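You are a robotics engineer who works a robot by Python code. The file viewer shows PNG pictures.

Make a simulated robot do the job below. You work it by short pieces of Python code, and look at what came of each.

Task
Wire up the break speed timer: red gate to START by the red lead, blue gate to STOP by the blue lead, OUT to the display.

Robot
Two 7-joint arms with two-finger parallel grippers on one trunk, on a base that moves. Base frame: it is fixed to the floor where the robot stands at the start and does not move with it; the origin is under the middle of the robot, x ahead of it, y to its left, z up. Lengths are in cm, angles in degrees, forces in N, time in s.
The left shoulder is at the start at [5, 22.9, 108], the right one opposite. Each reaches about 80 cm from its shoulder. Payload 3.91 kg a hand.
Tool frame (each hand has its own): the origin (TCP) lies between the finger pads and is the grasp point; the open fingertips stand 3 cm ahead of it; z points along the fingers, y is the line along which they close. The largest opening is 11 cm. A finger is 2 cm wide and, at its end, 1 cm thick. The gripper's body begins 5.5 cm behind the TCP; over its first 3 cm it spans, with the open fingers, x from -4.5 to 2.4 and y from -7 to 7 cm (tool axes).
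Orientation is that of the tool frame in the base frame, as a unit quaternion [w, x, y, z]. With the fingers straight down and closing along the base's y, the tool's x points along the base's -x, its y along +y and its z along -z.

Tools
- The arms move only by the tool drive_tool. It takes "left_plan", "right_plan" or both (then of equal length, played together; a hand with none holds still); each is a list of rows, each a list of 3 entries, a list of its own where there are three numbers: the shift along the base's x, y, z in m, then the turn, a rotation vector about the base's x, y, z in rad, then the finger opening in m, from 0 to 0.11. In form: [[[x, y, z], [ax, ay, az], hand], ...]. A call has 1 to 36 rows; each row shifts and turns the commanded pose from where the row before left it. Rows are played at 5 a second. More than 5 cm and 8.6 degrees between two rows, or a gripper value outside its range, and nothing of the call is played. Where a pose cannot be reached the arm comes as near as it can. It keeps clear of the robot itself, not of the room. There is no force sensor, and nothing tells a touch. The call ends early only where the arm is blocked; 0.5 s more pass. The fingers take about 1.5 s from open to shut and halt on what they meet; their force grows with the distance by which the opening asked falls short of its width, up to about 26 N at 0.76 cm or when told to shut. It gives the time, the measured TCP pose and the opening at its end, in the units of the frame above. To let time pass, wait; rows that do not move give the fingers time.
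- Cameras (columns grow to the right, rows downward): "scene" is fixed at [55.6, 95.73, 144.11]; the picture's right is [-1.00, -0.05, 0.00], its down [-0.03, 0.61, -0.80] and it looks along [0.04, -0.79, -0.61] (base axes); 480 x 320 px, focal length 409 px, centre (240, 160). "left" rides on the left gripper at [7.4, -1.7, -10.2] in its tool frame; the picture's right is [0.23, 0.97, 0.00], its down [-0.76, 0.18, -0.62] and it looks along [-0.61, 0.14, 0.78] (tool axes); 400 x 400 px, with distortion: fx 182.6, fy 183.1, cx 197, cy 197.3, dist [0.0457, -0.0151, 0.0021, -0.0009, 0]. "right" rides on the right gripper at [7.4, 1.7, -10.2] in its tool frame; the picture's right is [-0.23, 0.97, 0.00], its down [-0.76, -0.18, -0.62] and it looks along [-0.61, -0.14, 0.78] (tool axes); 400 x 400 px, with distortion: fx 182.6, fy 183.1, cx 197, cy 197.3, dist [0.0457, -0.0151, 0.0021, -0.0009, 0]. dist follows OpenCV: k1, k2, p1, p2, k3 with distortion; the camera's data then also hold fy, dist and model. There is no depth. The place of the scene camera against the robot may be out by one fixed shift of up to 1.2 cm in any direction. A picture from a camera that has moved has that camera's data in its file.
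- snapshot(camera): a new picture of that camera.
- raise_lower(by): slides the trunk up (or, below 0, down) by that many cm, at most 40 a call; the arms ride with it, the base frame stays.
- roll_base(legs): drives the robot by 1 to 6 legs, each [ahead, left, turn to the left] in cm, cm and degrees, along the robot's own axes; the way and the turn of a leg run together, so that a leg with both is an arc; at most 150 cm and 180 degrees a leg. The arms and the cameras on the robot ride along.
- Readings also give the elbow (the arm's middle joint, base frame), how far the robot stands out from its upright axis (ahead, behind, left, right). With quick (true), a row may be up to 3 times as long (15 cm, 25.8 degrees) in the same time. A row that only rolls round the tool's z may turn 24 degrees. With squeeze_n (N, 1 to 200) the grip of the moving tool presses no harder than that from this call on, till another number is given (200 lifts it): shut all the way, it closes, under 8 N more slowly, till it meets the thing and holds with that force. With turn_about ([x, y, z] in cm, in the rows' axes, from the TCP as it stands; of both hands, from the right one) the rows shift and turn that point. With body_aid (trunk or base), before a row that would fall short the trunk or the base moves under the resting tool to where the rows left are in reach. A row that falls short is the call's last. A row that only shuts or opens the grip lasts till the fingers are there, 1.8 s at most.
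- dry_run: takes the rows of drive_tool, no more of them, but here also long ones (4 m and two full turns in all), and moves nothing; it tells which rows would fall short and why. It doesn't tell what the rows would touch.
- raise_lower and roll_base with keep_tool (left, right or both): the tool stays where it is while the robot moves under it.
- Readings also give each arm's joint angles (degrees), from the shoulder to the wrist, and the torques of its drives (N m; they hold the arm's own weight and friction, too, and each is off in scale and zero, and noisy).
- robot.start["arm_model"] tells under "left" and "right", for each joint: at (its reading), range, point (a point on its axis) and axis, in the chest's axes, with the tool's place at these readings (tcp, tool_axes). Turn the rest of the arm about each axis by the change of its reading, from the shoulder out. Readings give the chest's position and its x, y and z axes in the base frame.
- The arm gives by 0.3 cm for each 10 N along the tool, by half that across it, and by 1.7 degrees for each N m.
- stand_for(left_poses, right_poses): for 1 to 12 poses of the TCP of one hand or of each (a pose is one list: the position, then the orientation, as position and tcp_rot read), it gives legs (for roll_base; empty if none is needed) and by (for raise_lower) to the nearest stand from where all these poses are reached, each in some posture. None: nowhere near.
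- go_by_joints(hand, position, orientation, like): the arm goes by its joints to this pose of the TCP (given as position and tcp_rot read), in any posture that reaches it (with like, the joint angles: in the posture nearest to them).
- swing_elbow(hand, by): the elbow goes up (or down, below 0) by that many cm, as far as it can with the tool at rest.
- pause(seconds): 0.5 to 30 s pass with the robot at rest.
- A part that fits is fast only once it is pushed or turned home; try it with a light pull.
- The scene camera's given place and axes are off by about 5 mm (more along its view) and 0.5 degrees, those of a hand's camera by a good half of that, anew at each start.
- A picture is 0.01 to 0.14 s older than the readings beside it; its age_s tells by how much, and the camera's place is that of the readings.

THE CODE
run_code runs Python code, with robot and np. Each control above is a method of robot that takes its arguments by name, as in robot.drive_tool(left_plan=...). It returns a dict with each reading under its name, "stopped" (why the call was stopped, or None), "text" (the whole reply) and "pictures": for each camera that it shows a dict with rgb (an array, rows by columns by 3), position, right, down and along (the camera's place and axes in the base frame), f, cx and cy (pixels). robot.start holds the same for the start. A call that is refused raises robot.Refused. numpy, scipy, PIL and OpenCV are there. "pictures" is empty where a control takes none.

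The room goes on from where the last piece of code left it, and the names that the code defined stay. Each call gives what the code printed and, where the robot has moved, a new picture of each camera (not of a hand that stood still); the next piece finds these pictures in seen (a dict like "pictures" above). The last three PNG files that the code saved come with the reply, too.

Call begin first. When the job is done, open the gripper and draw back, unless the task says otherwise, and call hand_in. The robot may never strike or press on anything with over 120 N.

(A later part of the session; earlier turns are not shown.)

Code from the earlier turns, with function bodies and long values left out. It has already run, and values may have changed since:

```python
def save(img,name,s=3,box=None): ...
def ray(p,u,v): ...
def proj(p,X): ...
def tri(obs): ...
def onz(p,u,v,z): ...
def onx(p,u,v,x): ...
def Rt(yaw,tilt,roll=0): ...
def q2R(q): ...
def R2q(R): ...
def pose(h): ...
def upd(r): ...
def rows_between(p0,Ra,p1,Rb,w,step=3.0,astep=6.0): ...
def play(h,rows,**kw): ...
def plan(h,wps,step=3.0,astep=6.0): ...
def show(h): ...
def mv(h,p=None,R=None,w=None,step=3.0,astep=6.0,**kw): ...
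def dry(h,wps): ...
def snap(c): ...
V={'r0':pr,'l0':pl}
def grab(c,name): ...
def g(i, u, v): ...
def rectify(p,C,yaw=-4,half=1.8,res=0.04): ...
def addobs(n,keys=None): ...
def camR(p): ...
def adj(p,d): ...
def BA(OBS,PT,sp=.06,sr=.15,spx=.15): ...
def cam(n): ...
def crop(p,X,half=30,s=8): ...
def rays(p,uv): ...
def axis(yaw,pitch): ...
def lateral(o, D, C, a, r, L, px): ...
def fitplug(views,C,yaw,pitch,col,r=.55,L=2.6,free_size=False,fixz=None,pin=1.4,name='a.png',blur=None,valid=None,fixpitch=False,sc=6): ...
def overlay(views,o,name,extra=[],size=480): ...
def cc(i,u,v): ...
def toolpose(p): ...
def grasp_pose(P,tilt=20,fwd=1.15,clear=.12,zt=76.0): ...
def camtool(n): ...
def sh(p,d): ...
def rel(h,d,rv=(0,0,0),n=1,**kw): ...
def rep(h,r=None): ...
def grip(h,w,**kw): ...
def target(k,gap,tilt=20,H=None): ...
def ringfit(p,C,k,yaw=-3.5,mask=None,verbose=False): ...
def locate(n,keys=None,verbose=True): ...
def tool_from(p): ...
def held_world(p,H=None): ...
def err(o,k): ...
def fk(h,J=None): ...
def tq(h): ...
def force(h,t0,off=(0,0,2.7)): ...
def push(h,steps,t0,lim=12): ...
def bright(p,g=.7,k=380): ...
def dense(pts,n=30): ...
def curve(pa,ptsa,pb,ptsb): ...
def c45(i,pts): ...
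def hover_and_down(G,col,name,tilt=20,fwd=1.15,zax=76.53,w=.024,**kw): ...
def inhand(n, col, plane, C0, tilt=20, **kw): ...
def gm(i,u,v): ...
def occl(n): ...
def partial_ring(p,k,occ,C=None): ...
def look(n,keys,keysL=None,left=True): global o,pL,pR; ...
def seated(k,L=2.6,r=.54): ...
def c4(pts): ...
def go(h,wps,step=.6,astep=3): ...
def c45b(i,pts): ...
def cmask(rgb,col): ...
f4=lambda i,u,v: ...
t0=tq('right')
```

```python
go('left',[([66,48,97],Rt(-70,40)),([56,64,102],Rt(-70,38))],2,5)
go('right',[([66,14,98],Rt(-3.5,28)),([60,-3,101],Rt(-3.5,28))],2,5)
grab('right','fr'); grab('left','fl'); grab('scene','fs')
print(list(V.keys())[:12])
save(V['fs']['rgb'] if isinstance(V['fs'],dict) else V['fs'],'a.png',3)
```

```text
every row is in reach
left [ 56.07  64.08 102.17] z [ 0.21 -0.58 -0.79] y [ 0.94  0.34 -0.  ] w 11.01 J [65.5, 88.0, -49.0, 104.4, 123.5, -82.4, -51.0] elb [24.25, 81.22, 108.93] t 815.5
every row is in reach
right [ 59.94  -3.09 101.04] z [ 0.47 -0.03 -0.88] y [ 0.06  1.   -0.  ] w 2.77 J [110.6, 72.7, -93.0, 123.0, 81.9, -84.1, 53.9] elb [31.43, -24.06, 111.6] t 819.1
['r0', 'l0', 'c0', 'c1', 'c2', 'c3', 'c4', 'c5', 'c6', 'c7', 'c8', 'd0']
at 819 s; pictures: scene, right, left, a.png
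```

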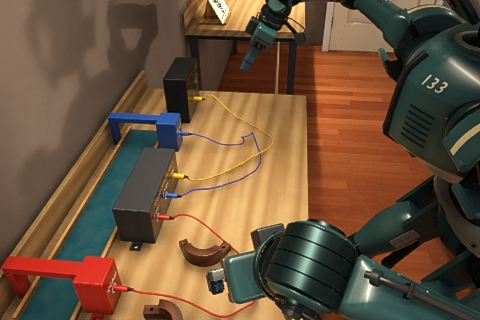

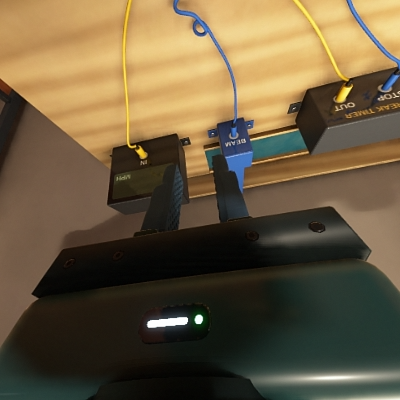

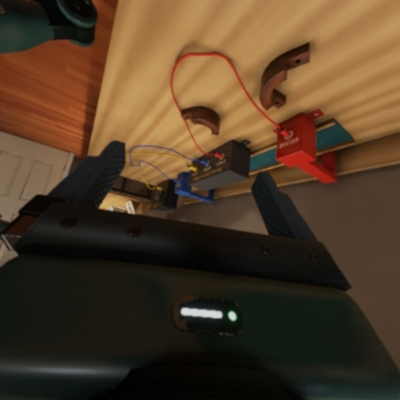

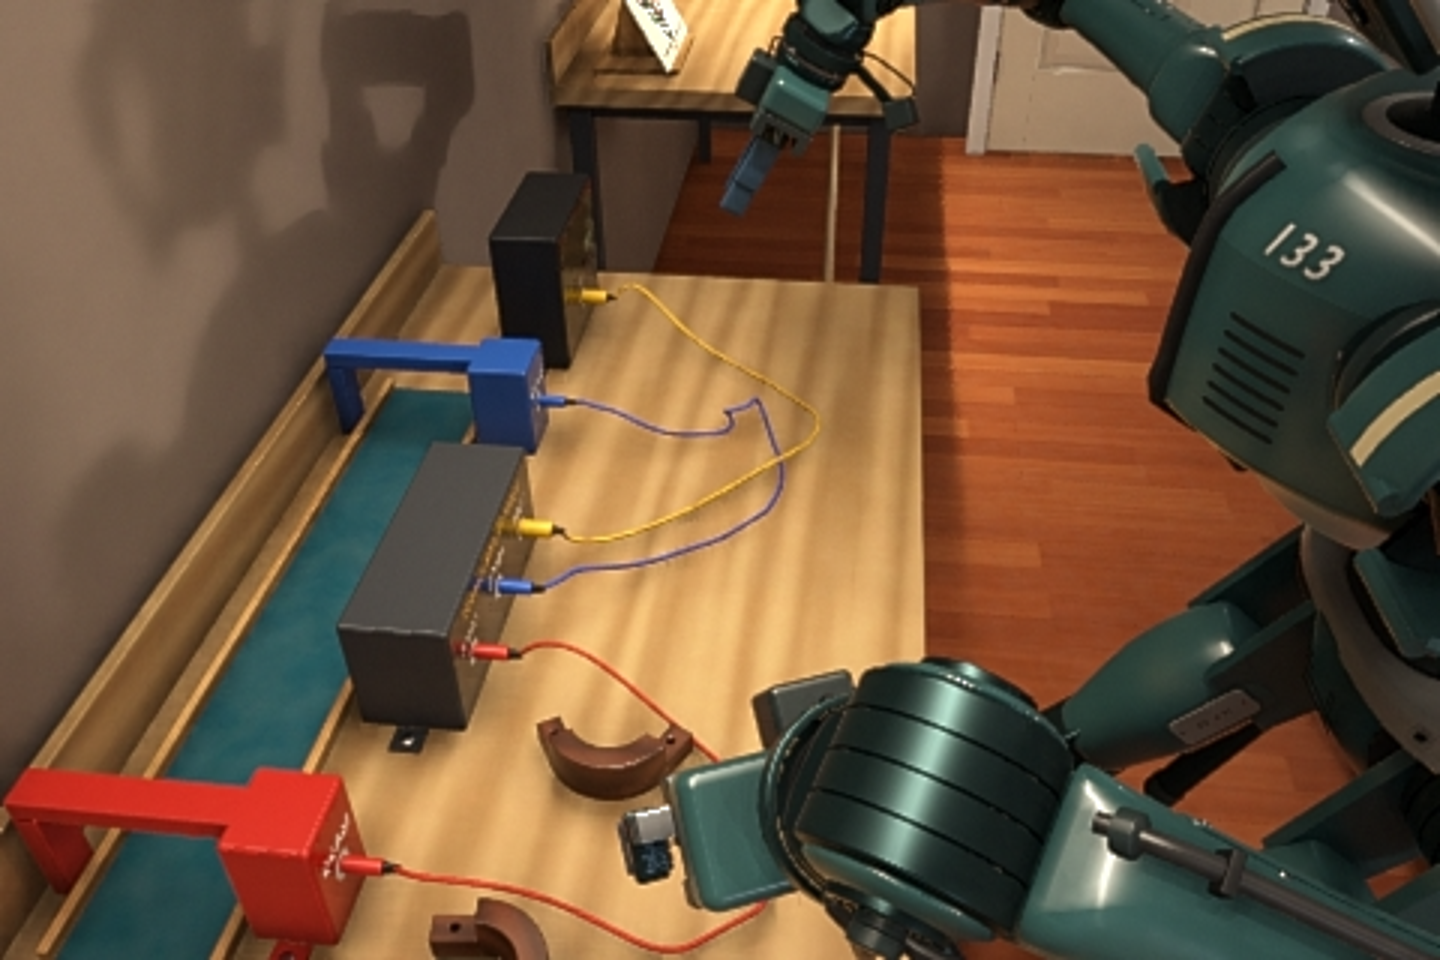

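```python
grip('right',.11)
go('left',[([46,68,106],Rt(-60,38))],2,5)
robot.pause(seconds=3)
grab('right','fr2'); grab('left','fl2'); grab('scene','fs2')
a=robot.start['pictures']['scene']['rgb']; b=V['fs']['rgb']; c=V['fs2']['rgb']
save(np.vstack([a[40:,0:330],c[40:,0:330]]),'a.png',3)
save(np.rot90(V['fr2']['rgb'],2).copy(),'b.png',3)
```

```text
[ 59.94  -3.09 101.04]  [ 6.58 -2.8   5.98 -1.03 -0.45  0.46 -0.08] 11.0
every row is in reach
left [ 46.03  68.01 105.98] z [ 0.3  -0.53 -0.79] y [ 0.87  0.5  -0.  ] w 11.01 J [71.0, 113.0, -51.7, 115.3, 135.7, -81.5, -51.1] elb [11.58, 79.64, 112.89] t 822.8
at 826 s; pictures: scene, right, left, a.png, b.png
```

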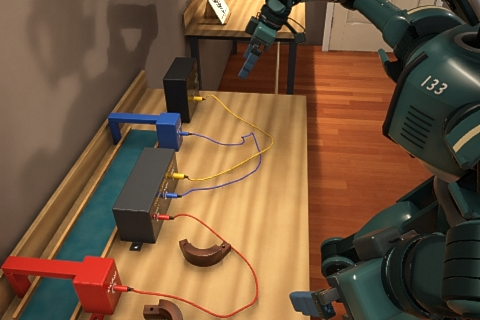

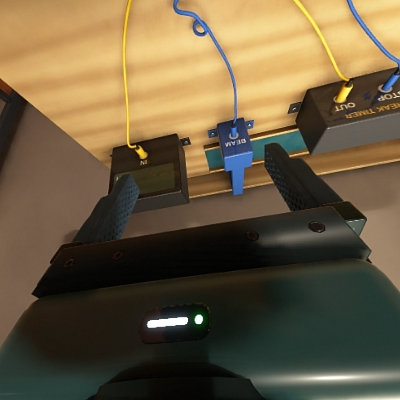

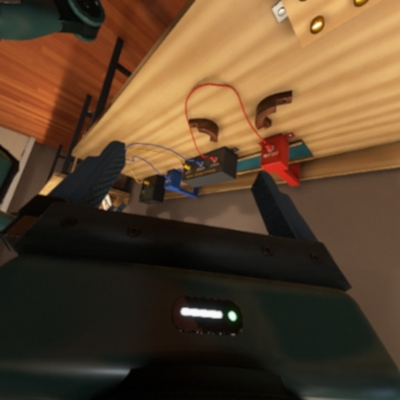

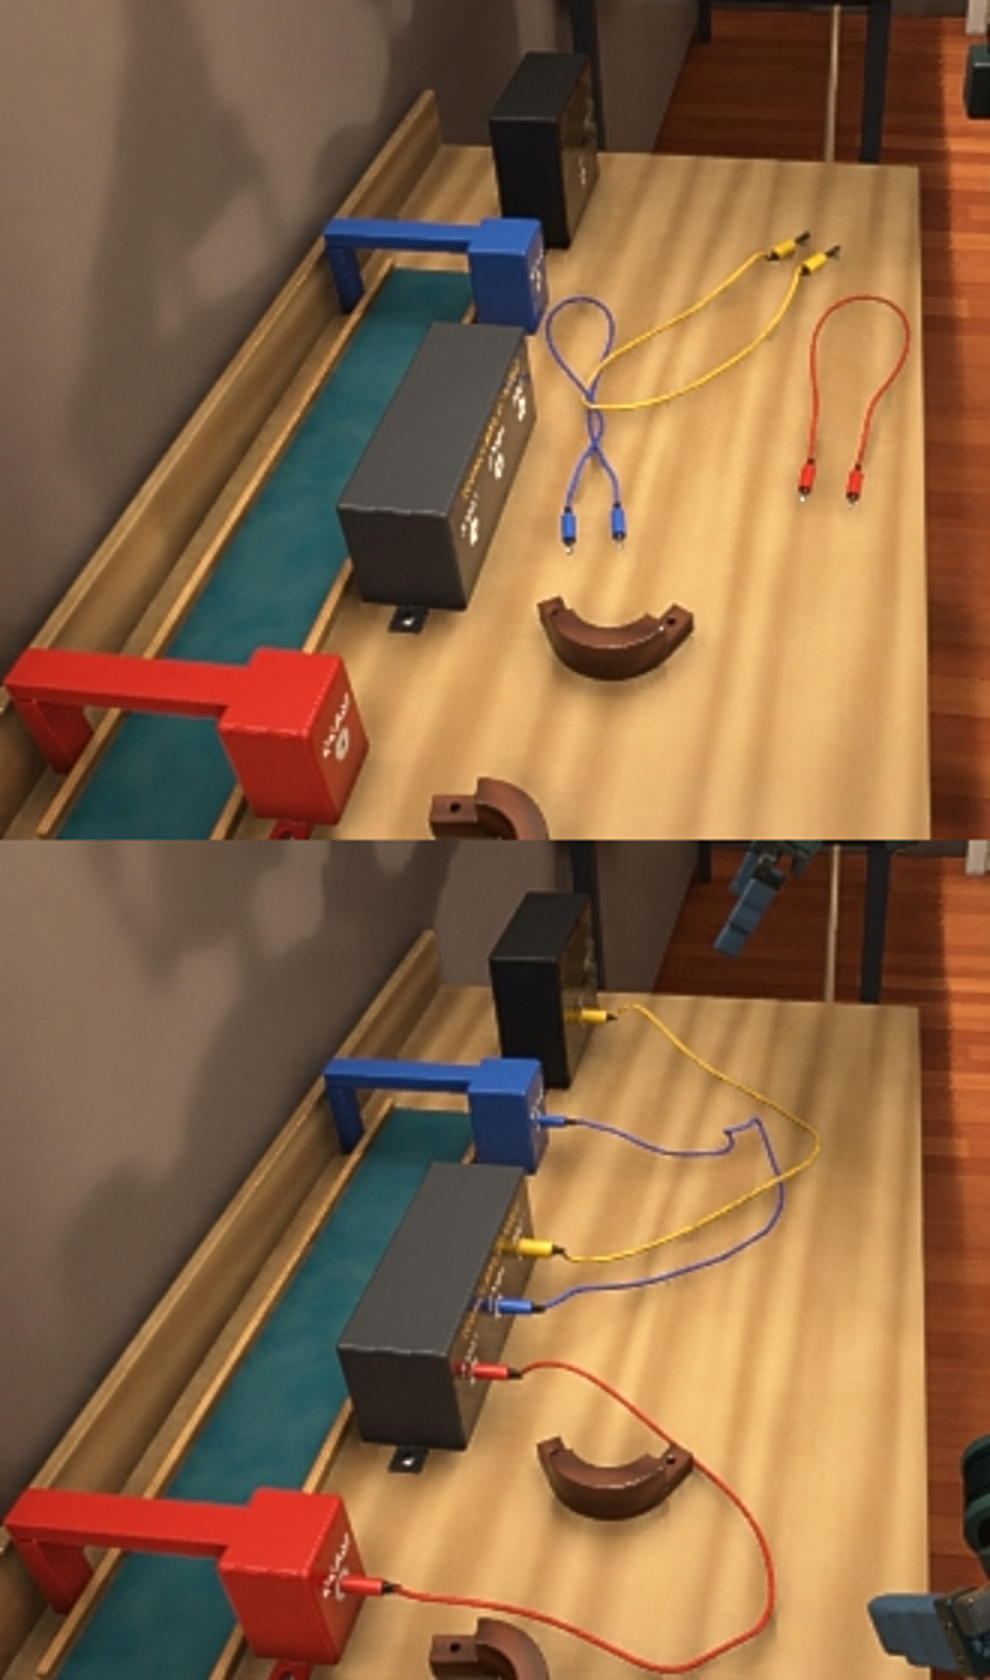

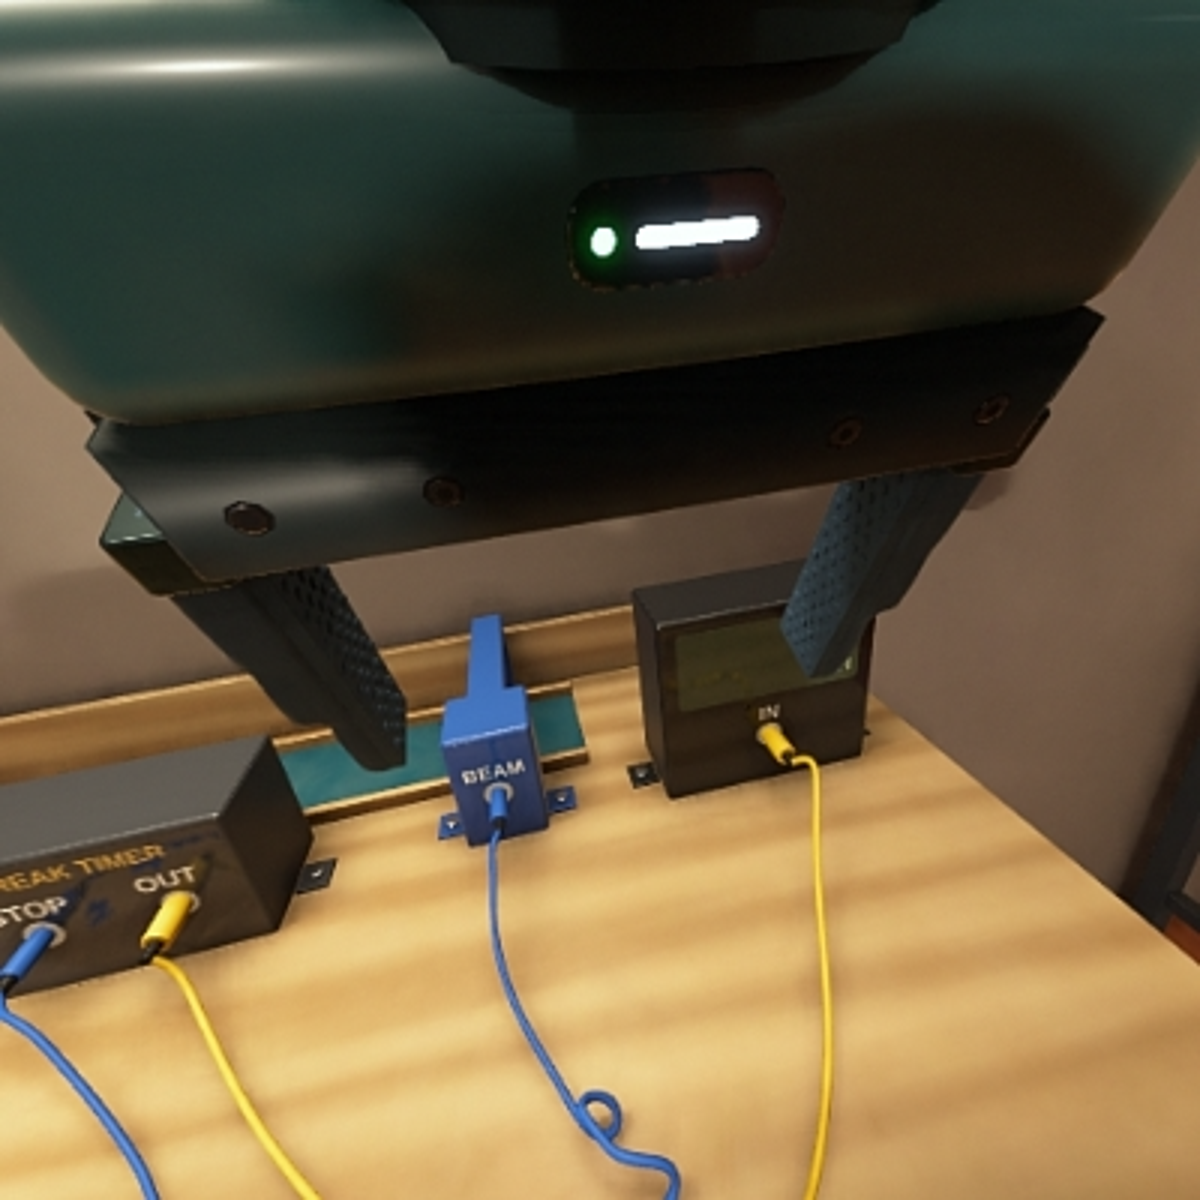

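Request:
hand_in()

```text
Handed in.
```

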